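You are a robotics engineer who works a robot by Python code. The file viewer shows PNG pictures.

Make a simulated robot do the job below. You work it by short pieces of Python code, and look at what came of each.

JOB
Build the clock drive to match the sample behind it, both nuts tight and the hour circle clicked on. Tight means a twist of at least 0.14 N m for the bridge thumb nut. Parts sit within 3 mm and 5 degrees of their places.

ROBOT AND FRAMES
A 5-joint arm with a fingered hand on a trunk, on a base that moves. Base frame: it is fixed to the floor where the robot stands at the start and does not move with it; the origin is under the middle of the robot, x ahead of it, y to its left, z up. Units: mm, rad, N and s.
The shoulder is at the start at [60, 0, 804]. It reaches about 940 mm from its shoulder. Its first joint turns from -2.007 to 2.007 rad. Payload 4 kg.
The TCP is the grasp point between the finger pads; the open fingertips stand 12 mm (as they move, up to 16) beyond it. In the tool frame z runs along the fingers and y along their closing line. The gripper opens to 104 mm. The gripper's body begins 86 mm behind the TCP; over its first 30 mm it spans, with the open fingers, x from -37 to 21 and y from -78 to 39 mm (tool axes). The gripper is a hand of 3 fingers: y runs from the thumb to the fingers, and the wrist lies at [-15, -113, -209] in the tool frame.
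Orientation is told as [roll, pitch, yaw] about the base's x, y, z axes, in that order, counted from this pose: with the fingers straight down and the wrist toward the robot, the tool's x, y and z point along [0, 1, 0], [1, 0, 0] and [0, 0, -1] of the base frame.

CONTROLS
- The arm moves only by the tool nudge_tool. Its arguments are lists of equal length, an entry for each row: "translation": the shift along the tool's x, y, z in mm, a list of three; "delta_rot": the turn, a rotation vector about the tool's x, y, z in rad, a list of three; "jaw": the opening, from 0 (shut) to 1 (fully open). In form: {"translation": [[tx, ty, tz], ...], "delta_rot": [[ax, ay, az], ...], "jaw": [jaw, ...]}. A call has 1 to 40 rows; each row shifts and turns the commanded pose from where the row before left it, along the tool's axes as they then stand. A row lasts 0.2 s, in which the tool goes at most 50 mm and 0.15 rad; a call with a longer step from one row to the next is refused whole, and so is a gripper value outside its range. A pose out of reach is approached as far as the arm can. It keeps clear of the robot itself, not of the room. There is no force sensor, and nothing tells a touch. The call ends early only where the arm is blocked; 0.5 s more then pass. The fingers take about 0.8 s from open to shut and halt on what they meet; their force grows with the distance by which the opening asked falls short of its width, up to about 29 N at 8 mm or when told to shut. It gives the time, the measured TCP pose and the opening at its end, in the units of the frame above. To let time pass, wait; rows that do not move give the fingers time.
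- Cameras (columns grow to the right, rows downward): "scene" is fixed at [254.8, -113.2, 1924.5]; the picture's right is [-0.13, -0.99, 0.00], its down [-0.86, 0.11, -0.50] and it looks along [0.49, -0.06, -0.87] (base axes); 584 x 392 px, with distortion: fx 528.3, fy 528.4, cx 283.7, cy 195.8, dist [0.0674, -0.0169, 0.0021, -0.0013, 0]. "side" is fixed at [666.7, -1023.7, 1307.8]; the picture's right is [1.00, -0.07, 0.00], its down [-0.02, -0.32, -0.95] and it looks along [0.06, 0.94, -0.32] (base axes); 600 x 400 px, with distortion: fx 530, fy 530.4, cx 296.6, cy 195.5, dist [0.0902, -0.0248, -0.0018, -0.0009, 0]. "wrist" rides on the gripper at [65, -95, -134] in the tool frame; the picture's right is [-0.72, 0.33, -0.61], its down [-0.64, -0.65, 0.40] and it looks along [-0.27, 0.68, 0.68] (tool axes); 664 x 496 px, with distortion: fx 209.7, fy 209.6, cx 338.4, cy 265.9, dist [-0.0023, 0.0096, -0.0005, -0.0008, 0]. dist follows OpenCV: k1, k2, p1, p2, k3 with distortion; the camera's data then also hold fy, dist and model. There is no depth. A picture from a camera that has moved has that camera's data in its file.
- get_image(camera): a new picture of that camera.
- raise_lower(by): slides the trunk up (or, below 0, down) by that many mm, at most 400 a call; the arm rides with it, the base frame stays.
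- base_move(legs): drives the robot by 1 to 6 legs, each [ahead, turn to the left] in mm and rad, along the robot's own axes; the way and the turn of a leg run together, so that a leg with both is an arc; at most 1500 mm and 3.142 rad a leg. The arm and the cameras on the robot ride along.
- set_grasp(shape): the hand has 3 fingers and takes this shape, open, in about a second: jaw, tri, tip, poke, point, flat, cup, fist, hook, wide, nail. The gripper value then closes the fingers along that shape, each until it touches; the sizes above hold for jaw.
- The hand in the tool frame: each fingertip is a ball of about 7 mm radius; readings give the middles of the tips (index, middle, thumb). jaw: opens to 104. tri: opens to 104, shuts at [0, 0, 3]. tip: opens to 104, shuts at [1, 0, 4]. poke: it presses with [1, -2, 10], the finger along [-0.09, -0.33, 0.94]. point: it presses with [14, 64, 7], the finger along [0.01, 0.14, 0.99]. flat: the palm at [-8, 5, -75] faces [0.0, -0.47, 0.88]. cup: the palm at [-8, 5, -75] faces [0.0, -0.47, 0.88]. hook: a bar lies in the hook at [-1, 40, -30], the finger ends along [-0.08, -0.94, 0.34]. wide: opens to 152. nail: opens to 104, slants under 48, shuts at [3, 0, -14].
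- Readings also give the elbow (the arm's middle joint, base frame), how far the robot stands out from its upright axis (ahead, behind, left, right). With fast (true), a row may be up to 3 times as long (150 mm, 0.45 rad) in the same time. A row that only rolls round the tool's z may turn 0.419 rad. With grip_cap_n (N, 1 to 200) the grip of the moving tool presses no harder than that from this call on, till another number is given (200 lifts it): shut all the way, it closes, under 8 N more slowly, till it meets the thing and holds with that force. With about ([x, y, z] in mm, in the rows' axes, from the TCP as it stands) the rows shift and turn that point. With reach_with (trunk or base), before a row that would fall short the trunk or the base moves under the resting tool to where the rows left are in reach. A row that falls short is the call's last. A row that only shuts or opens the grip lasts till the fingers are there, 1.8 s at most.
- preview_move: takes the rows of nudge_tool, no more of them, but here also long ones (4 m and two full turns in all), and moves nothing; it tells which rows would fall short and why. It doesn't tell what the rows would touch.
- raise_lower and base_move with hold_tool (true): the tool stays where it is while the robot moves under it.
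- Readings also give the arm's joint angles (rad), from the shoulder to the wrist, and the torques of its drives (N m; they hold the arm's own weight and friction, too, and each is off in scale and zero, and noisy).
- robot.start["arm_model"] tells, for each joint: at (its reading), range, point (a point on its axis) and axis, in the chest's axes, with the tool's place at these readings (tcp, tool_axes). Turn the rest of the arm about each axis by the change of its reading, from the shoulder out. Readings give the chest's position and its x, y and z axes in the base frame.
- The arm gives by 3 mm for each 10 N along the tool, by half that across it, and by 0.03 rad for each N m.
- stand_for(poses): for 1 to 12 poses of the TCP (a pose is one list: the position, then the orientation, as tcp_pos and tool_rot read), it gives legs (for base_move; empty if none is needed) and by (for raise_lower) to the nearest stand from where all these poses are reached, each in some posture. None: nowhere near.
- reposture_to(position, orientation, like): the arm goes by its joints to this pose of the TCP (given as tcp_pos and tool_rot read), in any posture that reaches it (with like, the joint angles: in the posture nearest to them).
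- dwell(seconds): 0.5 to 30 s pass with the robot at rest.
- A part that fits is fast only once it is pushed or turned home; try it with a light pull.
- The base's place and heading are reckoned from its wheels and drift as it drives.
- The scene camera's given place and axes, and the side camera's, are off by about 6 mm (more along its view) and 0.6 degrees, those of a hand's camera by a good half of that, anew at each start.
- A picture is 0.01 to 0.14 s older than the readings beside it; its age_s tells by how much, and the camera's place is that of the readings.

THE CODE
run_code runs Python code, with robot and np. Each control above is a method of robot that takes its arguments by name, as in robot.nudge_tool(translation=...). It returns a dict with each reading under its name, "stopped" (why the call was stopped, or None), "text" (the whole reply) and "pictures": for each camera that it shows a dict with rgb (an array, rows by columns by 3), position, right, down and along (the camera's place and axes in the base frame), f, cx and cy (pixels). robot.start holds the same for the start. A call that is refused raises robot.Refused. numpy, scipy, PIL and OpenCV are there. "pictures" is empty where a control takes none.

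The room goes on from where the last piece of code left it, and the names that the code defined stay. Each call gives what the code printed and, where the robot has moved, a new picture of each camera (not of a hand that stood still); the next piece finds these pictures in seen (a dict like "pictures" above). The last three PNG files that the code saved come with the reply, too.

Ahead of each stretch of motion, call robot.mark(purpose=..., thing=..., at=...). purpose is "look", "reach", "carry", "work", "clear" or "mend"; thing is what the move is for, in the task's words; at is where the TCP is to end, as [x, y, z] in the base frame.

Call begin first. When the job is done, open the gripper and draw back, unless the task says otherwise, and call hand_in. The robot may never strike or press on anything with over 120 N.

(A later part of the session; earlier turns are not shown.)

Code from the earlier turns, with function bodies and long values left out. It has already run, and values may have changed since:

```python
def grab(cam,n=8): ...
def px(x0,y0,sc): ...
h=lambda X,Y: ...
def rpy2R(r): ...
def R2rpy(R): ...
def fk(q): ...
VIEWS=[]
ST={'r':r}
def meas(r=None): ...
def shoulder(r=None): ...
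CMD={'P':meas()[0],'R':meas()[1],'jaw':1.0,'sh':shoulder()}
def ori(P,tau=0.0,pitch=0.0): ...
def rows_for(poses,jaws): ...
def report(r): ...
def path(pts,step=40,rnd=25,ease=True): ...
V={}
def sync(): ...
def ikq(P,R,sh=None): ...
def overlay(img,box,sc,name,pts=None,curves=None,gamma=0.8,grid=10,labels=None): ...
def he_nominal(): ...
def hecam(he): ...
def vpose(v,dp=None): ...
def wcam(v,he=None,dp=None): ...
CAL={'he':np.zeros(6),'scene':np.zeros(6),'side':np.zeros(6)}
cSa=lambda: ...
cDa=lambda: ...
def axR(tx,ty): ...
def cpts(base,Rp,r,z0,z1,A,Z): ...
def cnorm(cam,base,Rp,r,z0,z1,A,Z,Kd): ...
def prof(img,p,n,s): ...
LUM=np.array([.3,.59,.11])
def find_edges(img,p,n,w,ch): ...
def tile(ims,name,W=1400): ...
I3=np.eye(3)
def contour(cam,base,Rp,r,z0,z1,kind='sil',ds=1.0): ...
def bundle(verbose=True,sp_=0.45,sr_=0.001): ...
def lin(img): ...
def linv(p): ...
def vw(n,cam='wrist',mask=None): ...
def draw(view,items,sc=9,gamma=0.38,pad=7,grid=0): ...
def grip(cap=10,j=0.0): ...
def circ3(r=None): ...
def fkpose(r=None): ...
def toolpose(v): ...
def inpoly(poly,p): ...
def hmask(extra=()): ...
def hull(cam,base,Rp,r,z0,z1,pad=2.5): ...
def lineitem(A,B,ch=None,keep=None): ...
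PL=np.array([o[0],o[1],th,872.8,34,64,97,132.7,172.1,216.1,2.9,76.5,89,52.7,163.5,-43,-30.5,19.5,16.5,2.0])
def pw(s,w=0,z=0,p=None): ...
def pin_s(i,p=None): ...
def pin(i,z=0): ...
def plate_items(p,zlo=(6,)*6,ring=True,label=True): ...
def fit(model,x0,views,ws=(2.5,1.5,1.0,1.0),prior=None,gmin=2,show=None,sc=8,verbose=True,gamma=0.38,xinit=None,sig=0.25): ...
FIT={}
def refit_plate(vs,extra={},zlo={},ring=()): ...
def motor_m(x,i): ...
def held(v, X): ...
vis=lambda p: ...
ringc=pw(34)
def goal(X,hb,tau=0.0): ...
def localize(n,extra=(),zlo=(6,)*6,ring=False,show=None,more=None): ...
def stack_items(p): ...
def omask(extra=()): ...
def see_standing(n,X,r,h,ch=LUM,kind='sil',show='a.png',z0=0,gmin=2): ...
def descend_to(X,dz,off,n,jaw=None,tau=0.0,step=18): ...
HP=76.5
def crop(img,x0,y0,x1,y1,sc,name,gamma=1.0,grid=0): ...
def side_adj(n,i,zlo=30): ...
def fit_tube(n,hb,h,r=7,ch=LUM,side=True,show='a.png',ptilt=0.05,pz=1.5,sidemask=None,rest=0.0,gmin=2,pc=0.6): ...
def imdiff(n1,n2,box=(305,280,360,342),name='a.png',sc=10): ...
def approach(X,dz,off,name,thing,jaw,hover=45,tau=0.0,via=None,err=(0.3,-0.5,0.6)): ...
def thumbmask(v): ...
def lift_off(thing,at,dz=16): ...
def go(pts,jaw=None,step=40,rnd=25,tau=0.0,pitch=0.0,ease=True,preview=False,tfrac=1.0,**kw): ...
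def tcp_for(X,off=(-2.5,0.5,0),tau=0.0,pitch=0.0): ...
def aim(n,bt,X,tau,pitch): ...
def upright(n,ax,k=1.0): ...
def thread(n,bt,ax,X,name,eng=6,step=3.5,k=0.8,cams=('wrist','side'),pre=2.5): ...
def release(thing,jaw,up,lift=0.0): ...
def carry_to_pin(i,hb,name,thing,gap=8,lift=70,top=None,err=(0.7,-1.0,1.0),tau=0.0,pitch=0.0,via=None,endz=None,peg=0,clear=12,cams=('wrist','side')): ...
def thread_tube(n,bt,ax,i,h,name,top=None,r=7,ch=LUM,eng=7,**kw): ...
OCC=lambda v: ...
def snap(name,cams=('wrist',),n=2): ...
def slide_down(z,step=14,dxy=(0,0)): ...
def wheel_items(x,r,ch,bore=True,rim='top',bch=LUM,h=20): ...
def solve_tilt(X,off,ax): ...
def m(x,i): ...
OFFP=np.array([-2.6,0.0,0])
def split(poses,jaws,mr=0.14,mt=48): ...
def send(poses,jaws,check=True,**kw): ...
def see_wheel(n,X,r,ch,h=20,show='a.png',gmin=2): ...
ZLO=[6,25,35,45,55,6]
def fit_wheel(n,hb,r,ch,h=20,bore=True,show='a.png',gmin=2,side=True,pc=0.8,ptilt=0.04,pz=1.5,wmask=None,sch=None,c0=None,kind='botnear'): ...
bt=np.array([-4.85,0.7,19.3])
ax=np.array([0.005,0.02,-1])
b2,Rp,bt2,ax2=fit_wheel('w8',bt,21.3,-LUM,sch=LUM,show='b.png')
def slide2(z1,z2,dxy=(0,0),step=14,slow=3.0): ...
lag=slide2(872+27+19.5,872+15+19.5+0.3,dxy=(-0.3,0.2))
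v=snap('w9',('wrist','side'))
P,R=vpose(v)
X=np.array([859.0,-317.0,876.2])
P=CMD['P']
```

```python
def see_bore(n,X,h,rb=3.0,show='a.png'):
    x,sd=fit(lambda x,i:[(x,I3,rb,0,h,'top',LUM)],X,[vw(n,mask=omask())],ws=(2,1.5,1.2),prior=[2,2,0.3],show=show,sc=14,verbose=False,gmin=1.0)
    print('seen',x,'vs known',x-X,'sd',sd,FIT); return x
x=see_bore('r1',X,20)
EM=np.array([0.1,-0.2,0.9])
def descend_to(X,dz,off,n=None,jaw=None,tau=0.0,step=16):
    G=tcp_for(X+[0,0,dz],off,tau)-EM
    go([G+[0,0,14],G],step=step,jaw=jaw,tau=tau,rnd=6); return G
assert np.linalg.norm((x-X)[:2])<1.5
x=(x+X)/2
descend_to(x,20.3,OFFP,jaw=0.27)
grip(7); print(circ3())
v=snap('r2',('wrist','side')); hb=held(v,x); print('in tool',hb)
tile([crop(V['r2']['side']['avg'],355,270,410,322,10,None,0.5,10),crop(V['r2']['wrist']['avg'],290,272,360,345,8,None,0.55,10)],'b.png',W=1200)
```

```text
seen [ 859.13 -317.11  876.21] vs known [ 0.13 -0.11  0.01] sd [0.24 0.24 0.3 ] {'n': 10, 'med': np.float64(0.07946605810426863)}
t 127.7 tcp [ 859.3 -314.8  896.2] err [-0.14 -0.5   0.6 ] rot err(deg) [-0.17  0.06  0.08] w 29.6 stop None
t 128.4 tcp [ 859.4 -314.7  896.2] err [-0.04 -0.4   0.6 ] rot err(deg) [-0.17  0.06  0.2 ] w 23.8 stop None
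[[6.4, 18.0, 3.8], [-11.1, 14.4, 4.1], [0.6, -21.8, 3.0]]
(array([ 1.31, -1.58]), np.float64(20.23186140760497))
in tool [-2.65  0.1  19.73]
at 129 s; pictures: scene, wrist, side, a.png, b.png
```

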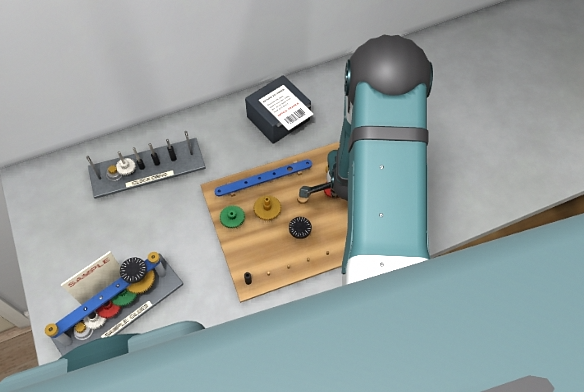

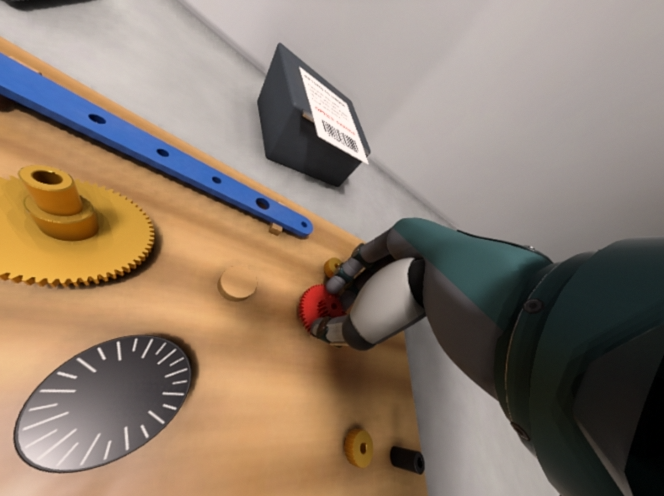

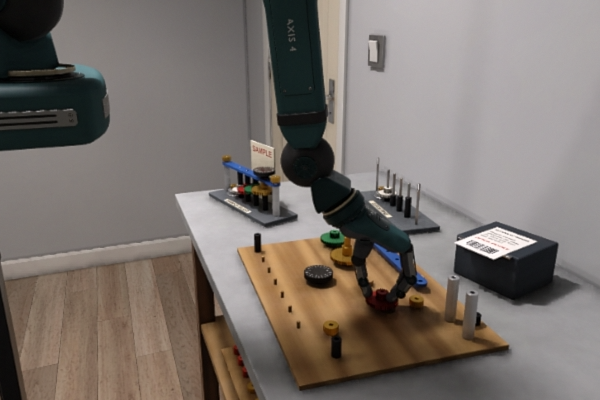

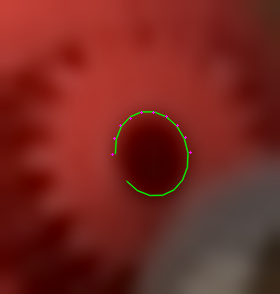

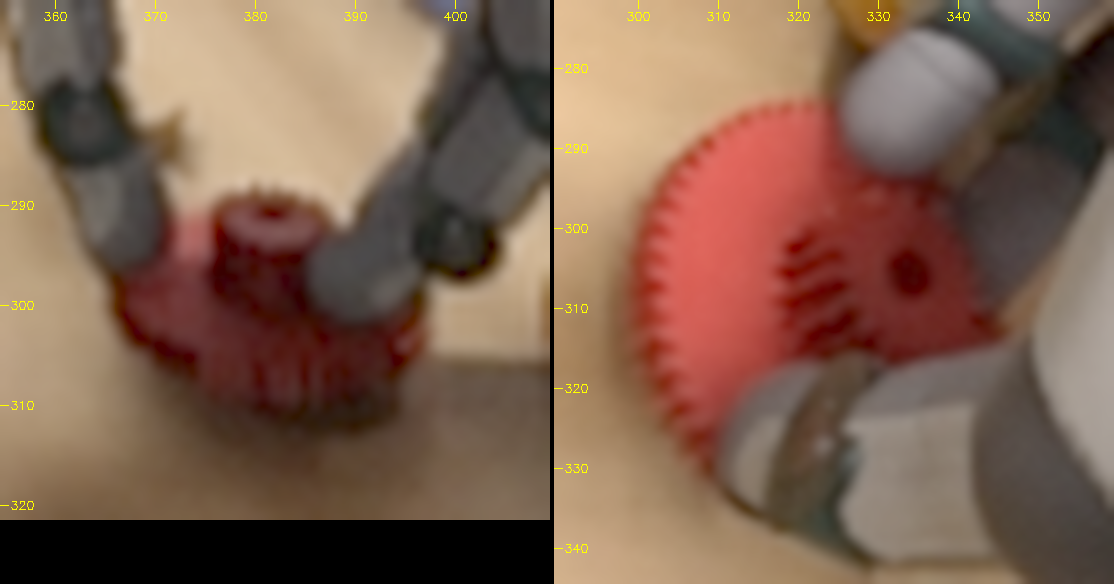

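```python
P=CMD['P']+[0,0,1.9]
send([(P,CMD['R'])],[0.0],check=False)
grip(7); print(circ3())
v=snap('r2',('wrist','side')); hb=held(v,x); print('in tool',hb)
tile([crop(V['r2']['side']['avg'],355,270,410,322,10,None,0.5,10),crop(V['r2']['wrist']['avg'],290,272,360,345,8,None,0.55,10)],'b.png',W=1200)
```

```text
t 129.4 tcp [ 860.2 -313.5  896.8] err [ 0.76  0.8  -0.7 ] rot err(deg) [-0.06  0.06  0.08] w 19.4 stop None
t 130.1 tcp [ 860.4 -313.6  897.1] err [ 0.96  0.7  -0.4 ] rot err(deg) [-0.06  0.06  0.08] w 12.5 stop None
[[5.9, 14.1, 4.8], [-10.8, 8.5, 4.4], [-0.7, -15.5, 3.1]]
(array([ 1.49, -0.45]), np.float64(15.205950948783796))
in tool [-2.94 -0.84 20.85]
at 130 s; pictures: scene, wrist, side, b.png
```

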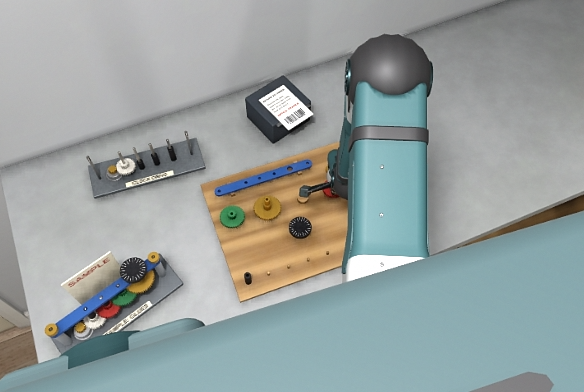

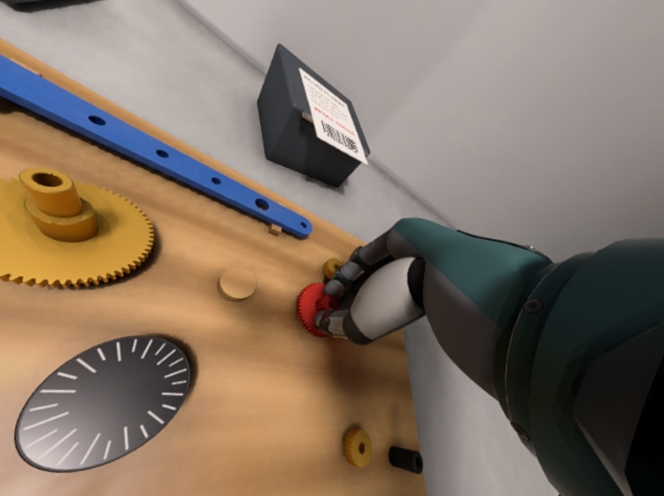

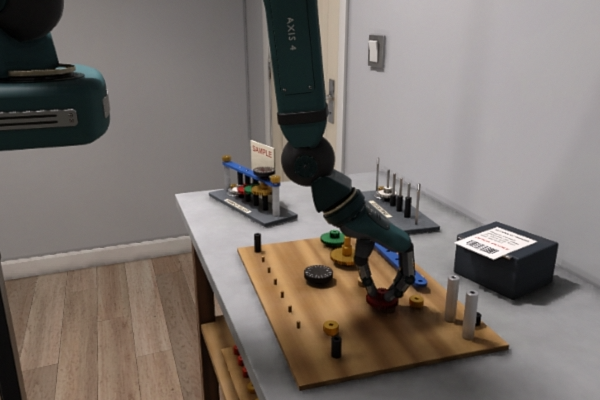

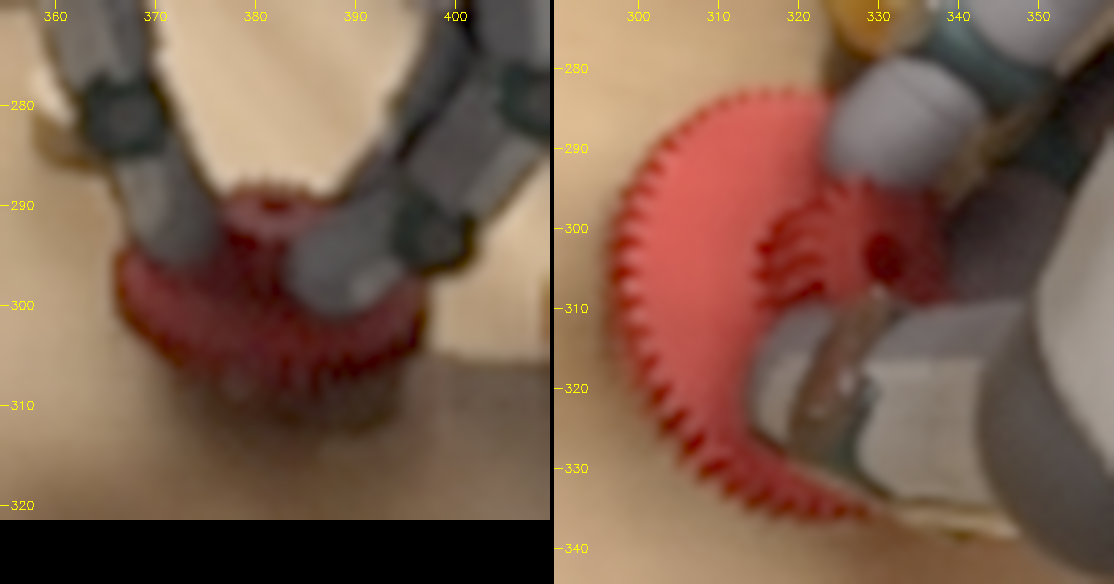

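```python
hb=np.array([0.6,-0.6,20.8]); ZLO=[6,45,35,45,55,6]
v=carry_to_pin(2,hb,'r3','red wheel',lift=60,endz=918,peg=10,err=(0.3,-0.4,0.8))
OCC=lambda v:[hull(wcam(v),pin(1),I3,22,15,35)]
P,R=vpose(v); localize('r3',[hull(wcam(v),P+R@hb,I3,25,0,20)]+OCC(v),zlo=ZLO)
RED=np.array([-1,1.2,1.2])
b,Rp,bt,ax=fit_wheel('r3',hb,24.3,[0,1,0.5],sch=[0,1,0.5]); print('offset',b-pin(2,HP))
```

```text
t 134.3 tcp [985.7 119.  979.5] err [-0.11 -0.21  3.08] rot err(deg) [-0.06 -0.06 -0.13] w 8.9 stop None
[[5.9, 14.1, 4.8], [-10.7, 4.6, 3.1], [1.4, -13.1, 2.8]] (array([2.56, 0.68]), np.float64(13.82892869522434))
loc r3 [ 0.52 -0.64  0.06] [-0.01 -0.01 -0.03] sd [0.08 0.08 0.18] {'n': 373, 'med': np.float64(0.09968701677510311)} err [ 0.46 -1.11  1.9 ]
wheel: grip centre [1.2  2.18] below 16.15 lean deg (tool) [ 0.39 -0.15] dr 0.17 sd [0.18 0.24 0.35] [0.86 1.03] {'n': 91, 'med': np.float64(0.20421567845082084)} bottom in tool [ 1.08  2.22 19.85]
offset [ 2.43  1.05 10.05]
at 134 s; pictures: scene, wrist, side, a.png
```

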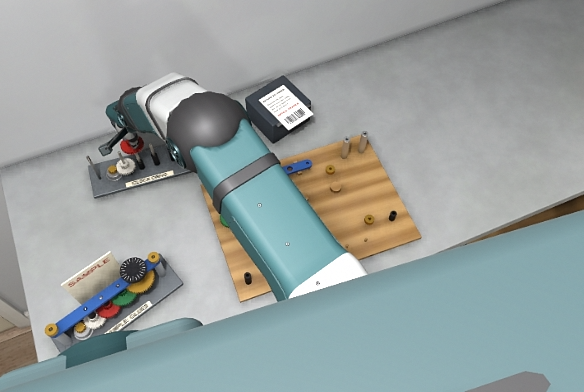

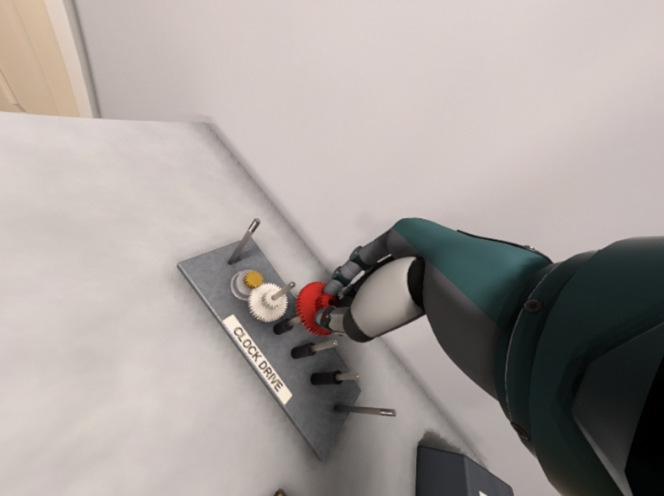

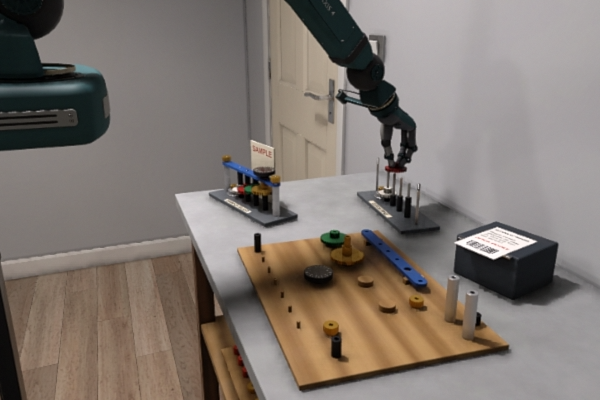

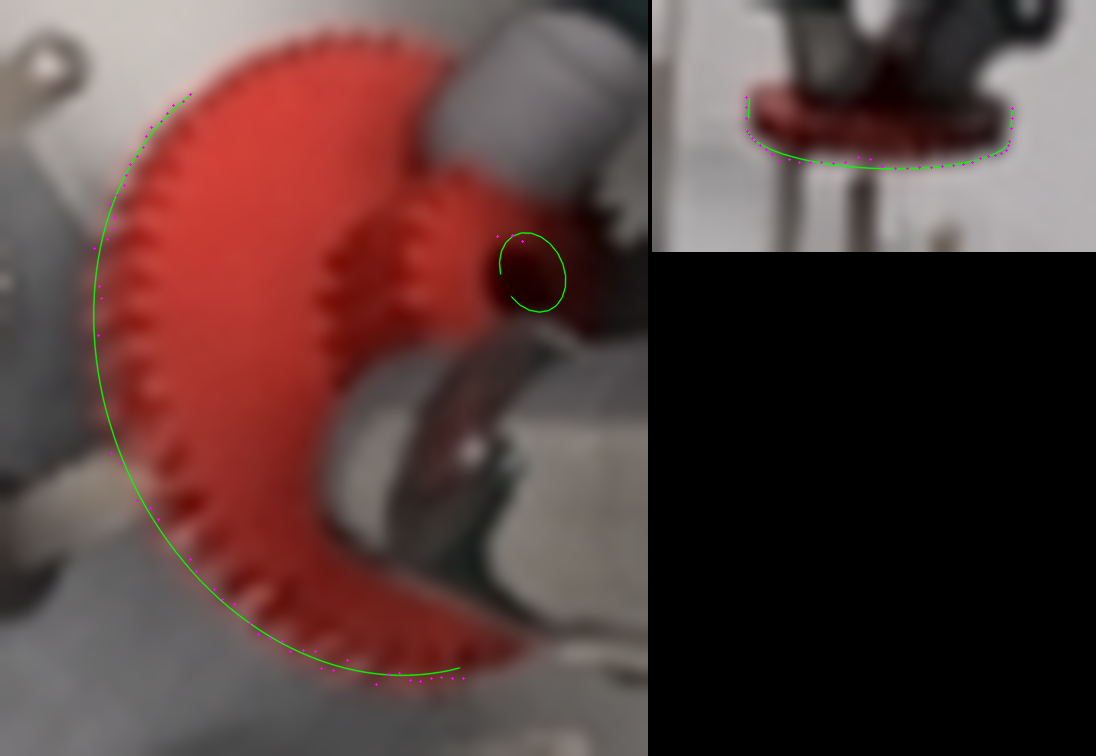

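```python
def fit_wheel(n,hb,r,ch,bch,h=20,bore=True,show='a.png',gmin=2,side=True,pc=0.8,ptilt=0.05,pz=1.5,wmask=None,sch=None,c0=None,far=True,rb=3.1):
    v=V[n]; P,R=vpose(v); c3=circ3(v['r'])[0] if c0 is None else c0; gz=hb[2]-3.7
    def pose(x):
        ax=np.array([x[3],x[4],-1.]); ax/=np.linalg.norm(ax); bt=np.array([x[0],x[1],3.7])-ax*x[2]; a=R@ax
        return P+R@bt,axR(a[0]/a[2],a[1]/a[2]),bt,ax
    tm=wmask or thumbmask(v); ix=hecam(CAL['he']).proj(v['r']['fingertips'][0])
    views=[vw(n,mask=tm)]+([vw(n,'side')] if side else [])
    def m(x,i):
        b,Rp=pose(x)[:2]
        if i==0: return [(b,Rp,r+x[5],0,8,'botnear',ch)]+([(b,Rp,r+x[5]-0.4,0,8,'topfar',ch,lambda p,*a:(p[:,0]<ix[0]-6)&(p[:,1]<310))] if far else [])+([(b,Rp,rb,0,h,'top',bch)]*2 if bore else [])
        return [(b,Rp,r+x[5],0,8,'botnear+sides',ch if sch is None else sch)]
    x,sd=fit(m,[c3[0],c3[1],gz,0,0,0],views,ws=(2.5,1.8,1.3,1.2),prior=[pc,pc,pz,ptilt,ptilt,0.4],show=show,sc=12,verbose=False,gmin=gmin)
    b,Rp,bt,ax=pose(x)
    print('wheel: grip centre',x[:2],'below',x[2].round(2),'lean deg (tool)',np.degrees(x[3:5]),'dr',x[5].round(2),'sd',sd[:3],np.degrees(sd[3:5]),FIT,'bottom in tool',bt)
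    return b,Rp,bt,ax
b,Rp,bt,ax=fit_wheel('r3',hb,24.4,[0,1,0.5],[2,0,0]); print('offset',b-pin(2,HP))
```

```text
wheel: grip centre [1.48 2.44] below 16.89 lean deg (tool) [1.83 1.56] dr -0.07 sd [0.12 0.22 0.2 ] [0.65 0.69] {'n': 119, 'med': np.float64(0.2435213919966204)} bottom in tool [ 0.94  1.98 20.57]
offset [2.29 0.81 9.33]
at 134 s; pictures: a.png
```

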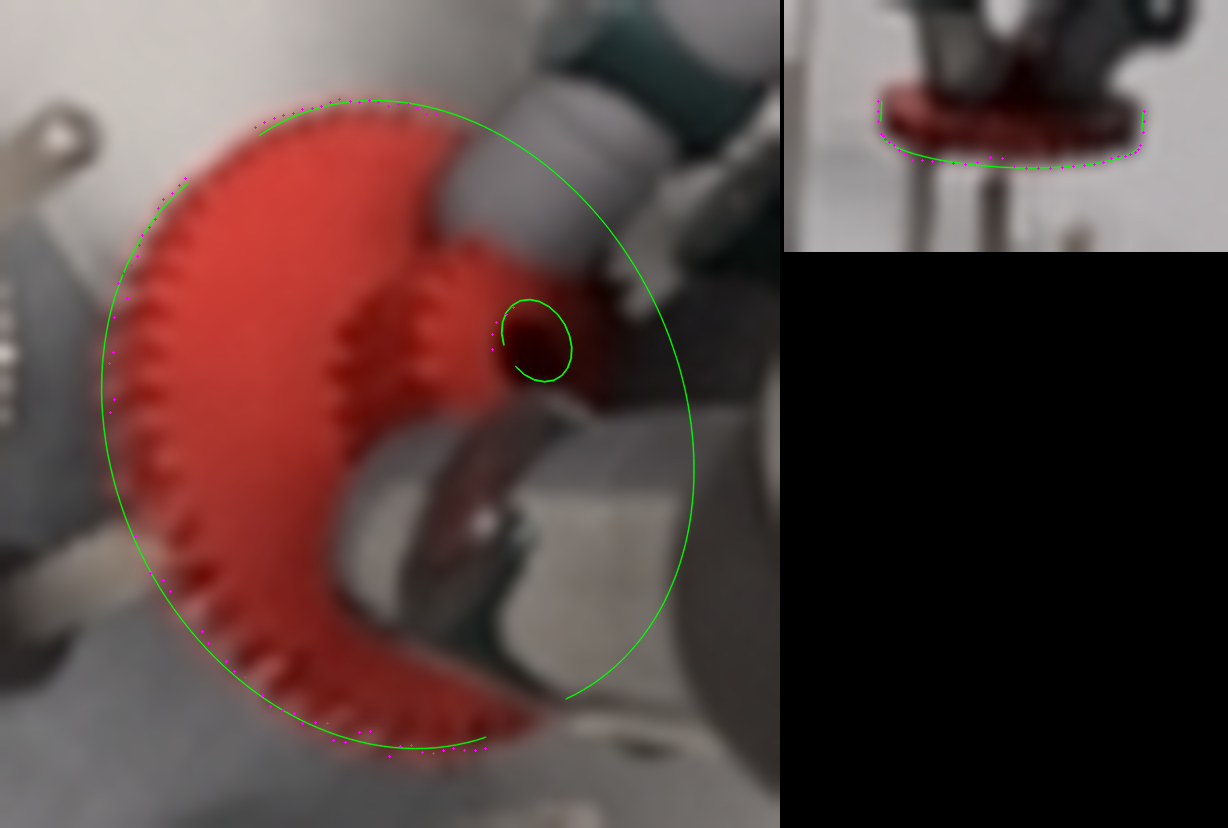

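```python
bt=np.array([1.1,1.6,20.5]); ax=np.array([0.025,0.0,-1])
v=thread('r3',bt,ax,pin(2,HP),'r4',eng=7)
P,R=vpose(v); localize('r4',[hull(wcam(v),P+R@bt,I3,25,0,20)]+OCC(v),zlo=ZLO)
b2,Rp,bt2,ax2=fit_wheel('r4',bt,24.4,[0,1,0.5],[2,0,0],show='b.png'); print('offset',b2-pin(2,HP),'lean',np.degrees(Rp[:2,2]))
off=b2-pin(2,HP)
if off[2]<-4 and np.linalg.norm(off[:2])<1.3 and bt[2]-bt2[2]<1.8:
    lag=slide2(872+38+20.5,872+25+20.5+0.2); print('lag',lag,ST['r']['joint torques'])
    v=snap('r5',('wrist','side'))
    P,R=vpose(v); localize('r5',[hull(wcam(v),P+R@bt,I3,25,0,20)]+OCC(v),zlo=[6,45,80,45,55,6])
    P,R=vpose(v); print('height',(P+R@bt2)[2]-PL[3])
    tile([draw(w_,[(pin(2),I3,24.4,25,33,'botnear+top'),(pin(2),I3,3,33,45,'top')],sc=11,pad=12,gamma=0.3) for w_ in (vw('r5'),vw('r5','side'))],'a.png')
```

```text
t 136.0 tcp [983.3 117.7 961.4] err [-0.79 -0.39  1.41] rot err(deg) [-0.21 -0.15 -0.06] w 10.1 stop None
loc r4 [ 0.78 -0.79  0.58] [-0.01 -0.   -0.06] sd [0.06 0.07 0.16] {'n': 384, 'med': np.float64(0.10435359195432098)} err [ 0.81 -1.59  0.98]
wheel: grip centre [2.4  2.48] below 17.11 lean deg (tool) [-0.7   4.06] dr -0.23 sd [0.16 0.28 0.24] [0.94 0.64] {'n': 105, 'med': np.float64(0.24896044570484982)} bottom in tool [ 2.61  1.27 20.76]
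offset [-0.58  0.73 -8.15] lean [4.3  0.16]
t 138.4 tcp [984.9 117.1 917.2] err [ 0.81 -0.99  0.48] rot err(deg) [-0.21 -0.15 -0.06] w 8.1 stop None
lag -0.5 [-0.36, -21.3, 0.26, -6.3, -0.08, -0.52, 0.05]
loc r5 [ 0.29 -0.17 -0.11] [ 0.    0.02 -0.05] sd [0.04 0.04 0.11] {'n': 516, 'med': np.float64(0.14576113144631236)} err [ 0.84 -0.94  0.86]
height 24.955445742812458
at 138 s; pictures: scene, wrist, side, b.png, a.png
```

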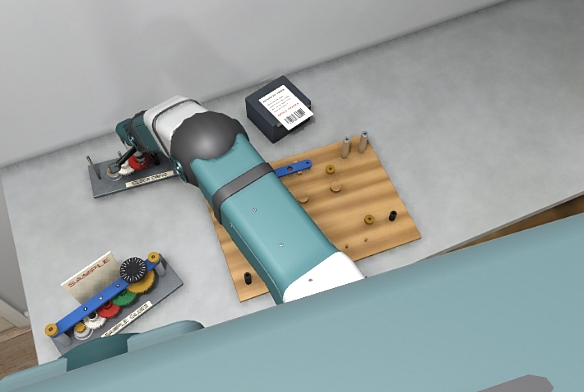

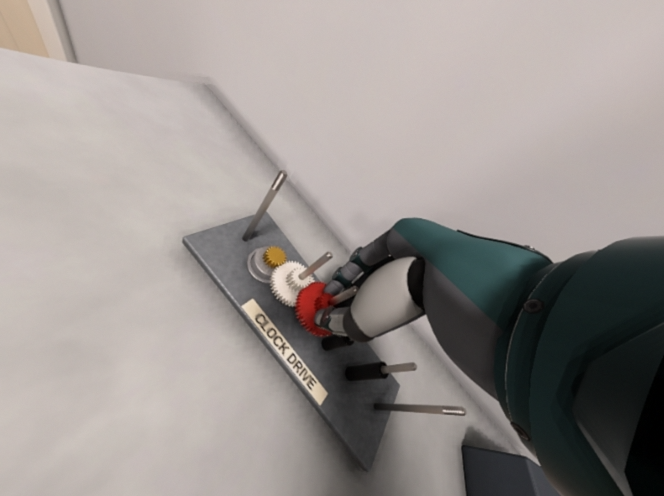

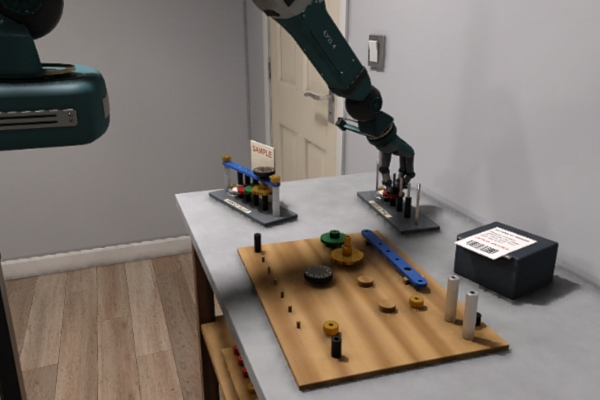

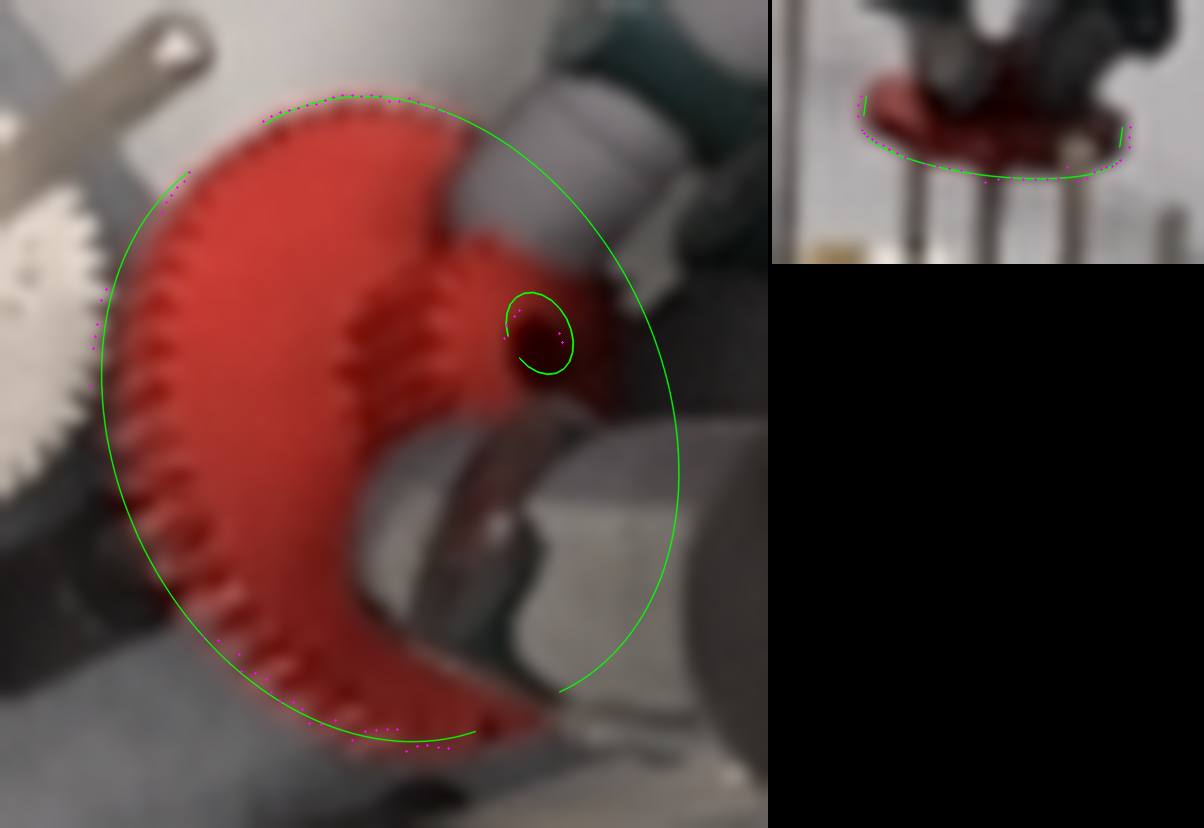

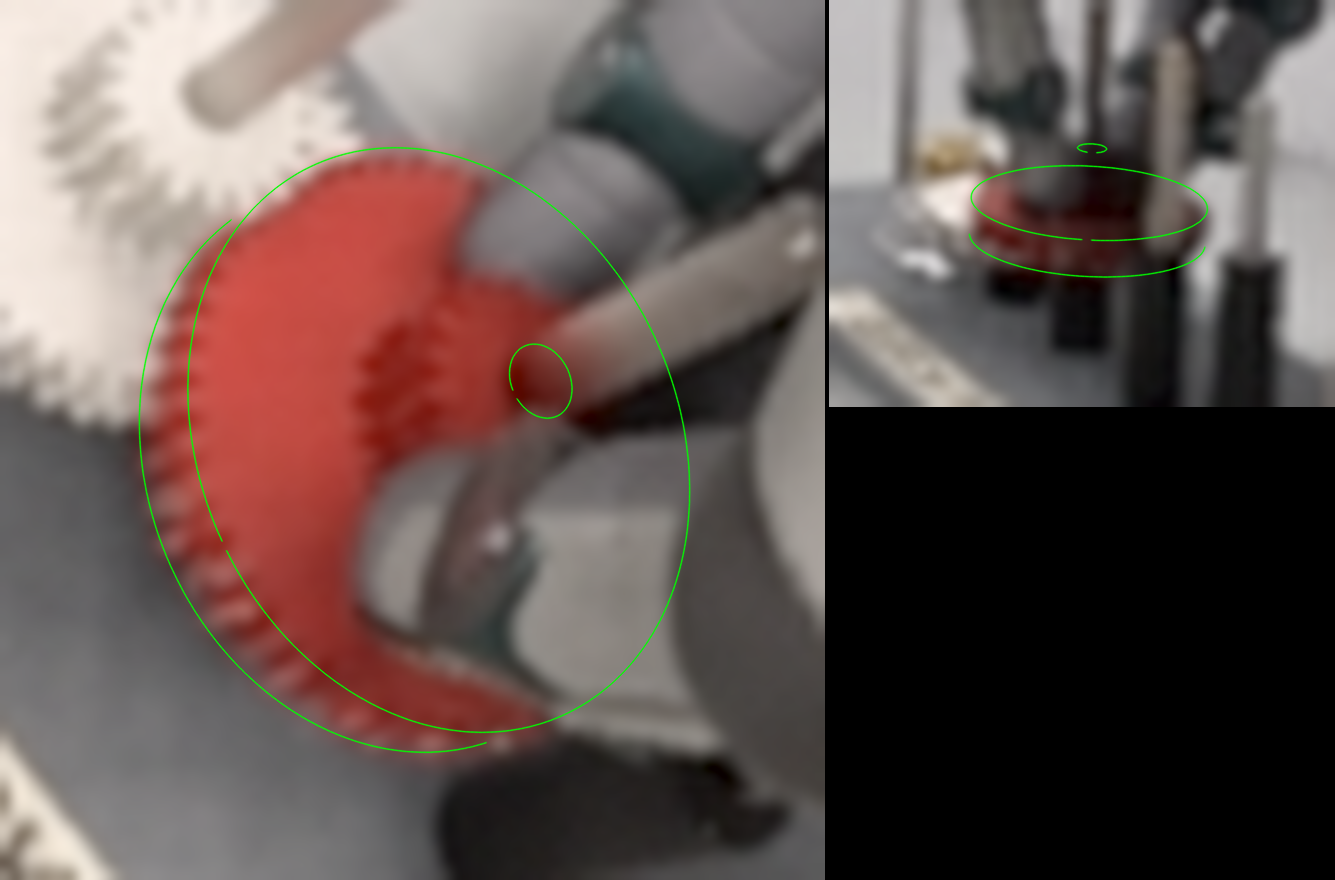

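```python
release('red wheel',0.27,70,lift=1)
X=np.array([819.75,-78.75,876.1]); P=CMD['P']
approach(X,21.3,OFFP,'n1','green wheel',0.3,hover=42,via=[P+[0,0,78],np.r_[X[:2]+[40,45],985]])
x=see_bore('n1',X,20)
assert np.linalg.norm((x-X)[:2])<1.5
x=(x+X)/2
descend_to(x,21.4,OFFP,jaw=0.25)
grip(7); print(circ3())
v=snap('n2',('wrist','side')); hb=held(v,x); print('in tool',hb)
tile([crop(V['n2']['side']['avg'],308,208,362,255,10,None,0.5,10),crop(V['n2']['wrist']['avg'],290,272,360,345,8,None,0.55,10)],'b.png',W=1200)
```

```text
t 142.5 tcp [818.  -76.5 938.3] err [-0.65 -0.72 -0.5 ] rot err(deg) [-0.17 -0.11 -0.17] w 29.8 stop None
err [-0.91 -0.79 -1.1 ]
seen [819.74 -78.71 876.11] vs known [-0.01  0.04  0.01] sd [0.28 0.19 0.3 ] {'n': 14, 'med': np.float64(0.19793280183398704)}
t 143.9 tcp [818.3 -76.8 897.7] err [-0.55 -0.74  1.09] rot err(deg) [-0.17 -0.11 -0.21] w 27.3 stop None
t 144.6 tcp [818.3 -76.7 897.9] err [-0.55 -0.64  1.29] rot err(deg) [-0.17 -0.11 -0.21] w 16.2 stop None
[[6.6, 13.0, 4.0], [-11.4, 13.2, 4.0], [-0.1, -15.7, 3.3]]
(array([-2.55,  0.  ]), np.float64(15.89224931240594))
in tool [-2.66 -0.08 20.76]
at 145 s; pictures: scene, wrist, side, a.png, b.png
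```

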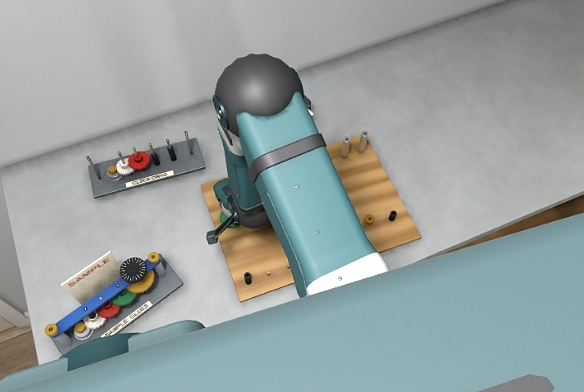

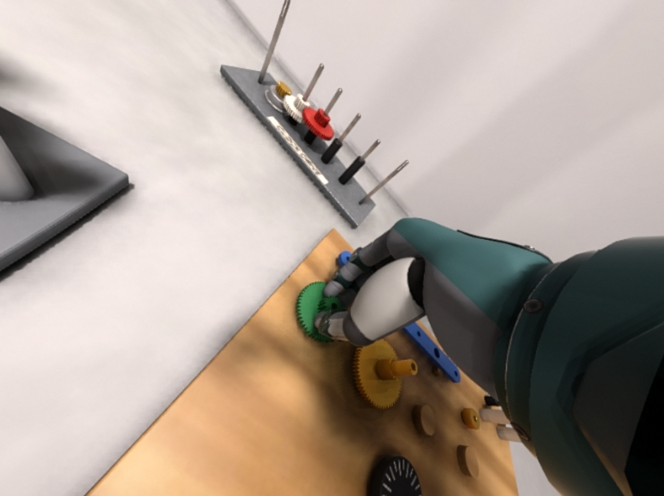

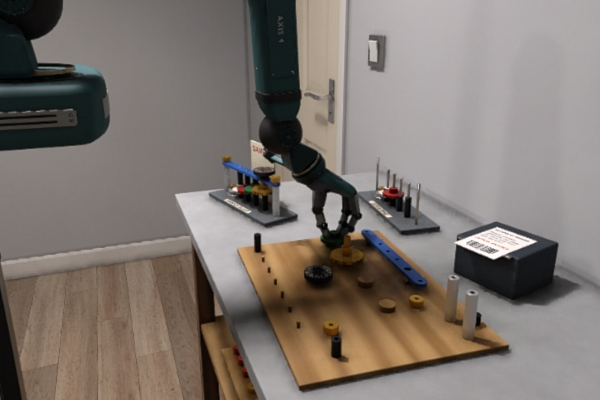

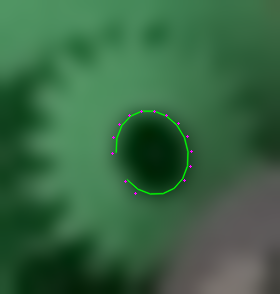

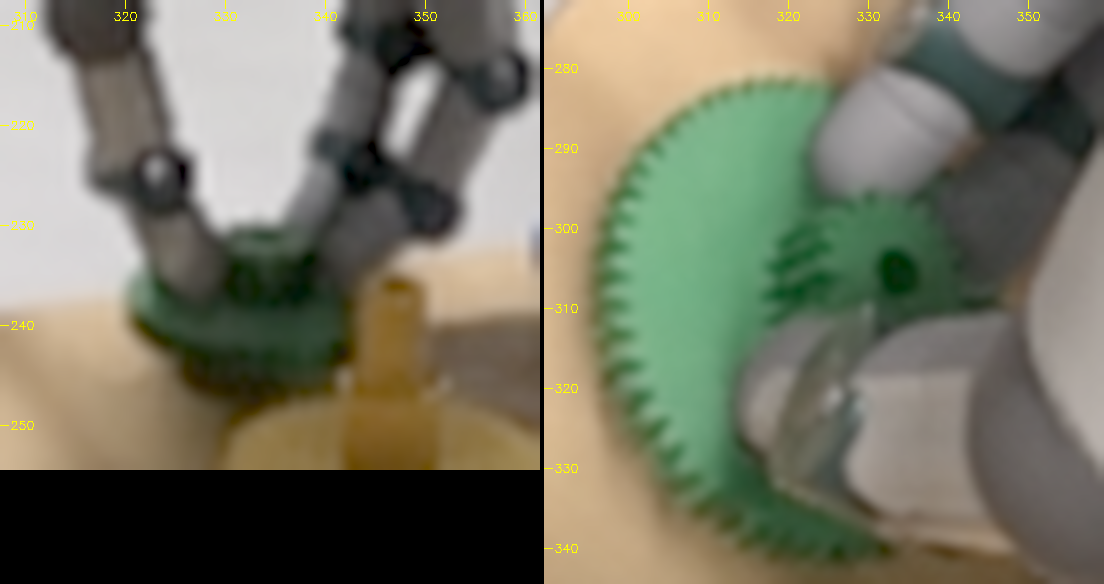

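```python
grip(8); print(circ3())
hb=np.array([-2.7,0.0,20.8]); ZLO=[6,45,55,45,55,6]
v=carry_to_pin(3,hb,'n3','green wheel',lift=75,endz=928,peg=10,err=(0.3,-0.6,1.0))
OCC=lambda v:[hull(wcam(v),pin(1),I3,22,15,35),hull(wcam(v),pin(2),I3,25,25,45)]
P,R=vpose(v); localize('n3',[hull(wcam(v),P+R@hb,I3,28,0,20)]+OCC(v),zlo=ZLO)
b,Rp,bt,ax=fit_wheel('n3',hb,27.4,[1.3,0,0.2],[0,2,0]); print('offset',b-pin(3,HP))
```

```text
t 145.3 tcp [817.9 -76.7 897.7] err [-0.95 -0.64  1.09] rot err(deg) [-0.17 -0.11 -0.21] w 11.5 stop None
[[6.0, 9.9, 3.8], [-10.7, 9.6, 3.5], [-0.1, -15.1, 3.5]]
(array([-2.15, -1.36]), np.float64(13.896634108619399))
t 148.5 tcp [989.3  86.  975.2] err [-0.91 -0.64 -1.02] rot err(deg) [-0.23  0.17  0.29] w 9.2 stop None
[[5.3, 9.2, 4.3], [-11.7, 10.6, 4.4], [-0.1, -15.1, 3.5]] (array([-4.13, -1.45]), np.float64(14.230687401951736))
loc n3 [ 0.67 -0.57 -0.38] [-0.02  0.   -0.03] sd [0.08 0.09 0.2 ] {'n': 322, 'med': np.float64(0.10562953988272805)} err [ 0.01 -0.69 -1.02]
wheel: grip centre [-2.56 -1.45] below 15.52 lean deg (tool) [2.04 3.63] dr 0.62 sd [0.12 0.28 0.24] [0.75 0.58] {'n': 100, 'med': np.float64(0.11780761685449354)} bottom in tool [-3.11 -2.43 19.17]
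offset [-2.29 -1.45  7.59]
at 149 s; pictures: scene, wrist, side, a.png
```

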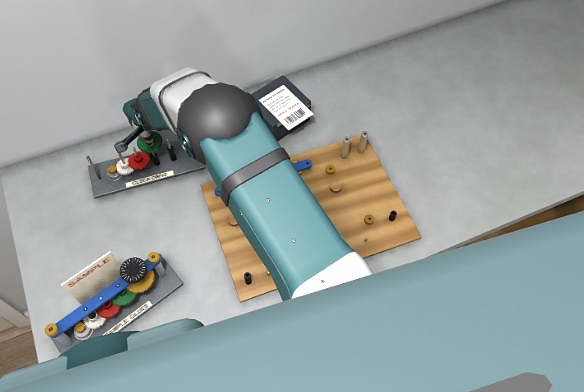

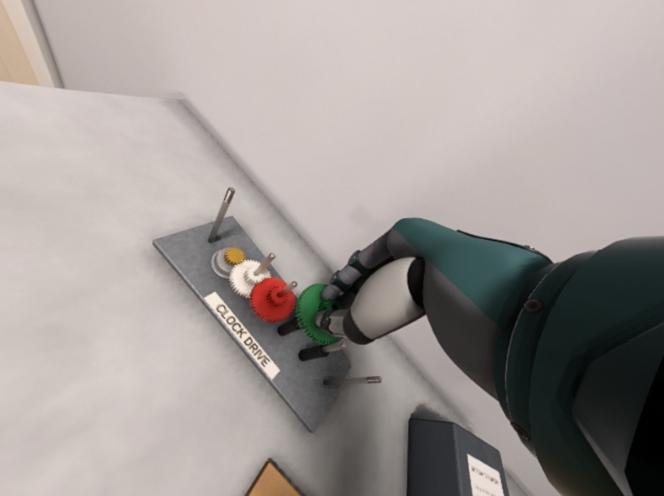

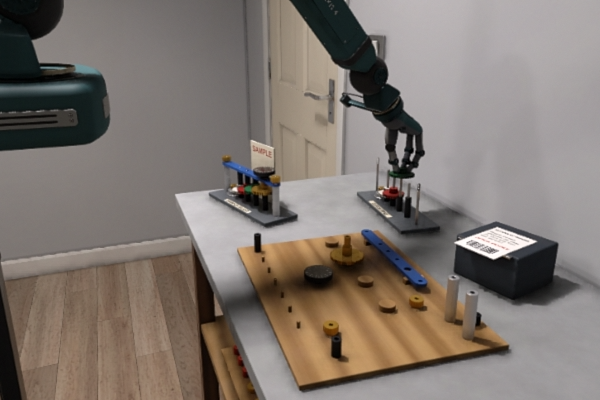

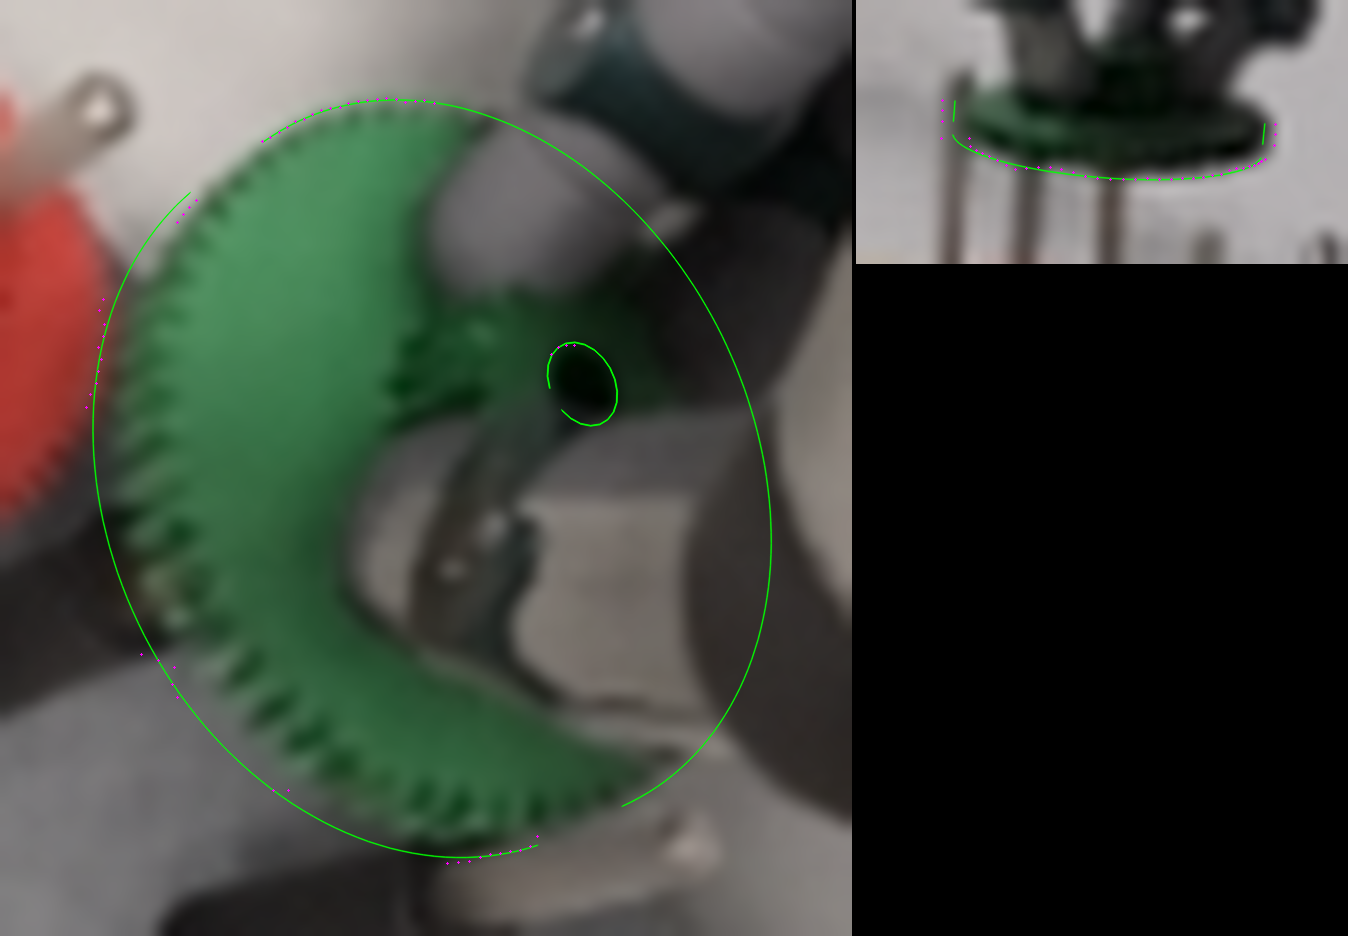

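```python
v=V['n3']; a=v['wrist']['avg']; 
g=(a[...,1]-(a[...,0]+a[...,2])/2)/(a.sum(2)/3+20)*100
keep=v['wrist']['lin'].copy(); v['wrist']['lin']=np.dstack([np.clip(g,-3,28).astype(np.float32)*3,keep[...,1],keep[...,2]])
b,Rp,bt,ax=fit_wheel('n3',hb,27.6,[-1,0,0],[0,2,0],sch=[1.3,0,0.2],gmin=3); print('offset',b-pin(3,HP))
v['wrist']['lin']=keep
tile([draw(w_,[(b,Rp,27.6,0,8,'botnear+top+sides'),(b,Rp,3.1,8,20,'top')],sc=11,pad=8,gamma=0.3) for w_ in (vw('n3'),vw('n3','side'))],'b.png')
```

```text
wheel: grip centre [-3.36 -0.13] below 15.76 lean deg (tool) [3.44 2.48] dr 0.05 sd [0.11 0.22 0.22] [0.65 0.58] {'n': 126, 'med': np.float64(0.19868664067041686)} bottom in tool [-4.3  -0.81 19.42]
offset [-0.31 -1.81  7.35]
at 149 s; pictures: a.png, b.png
```

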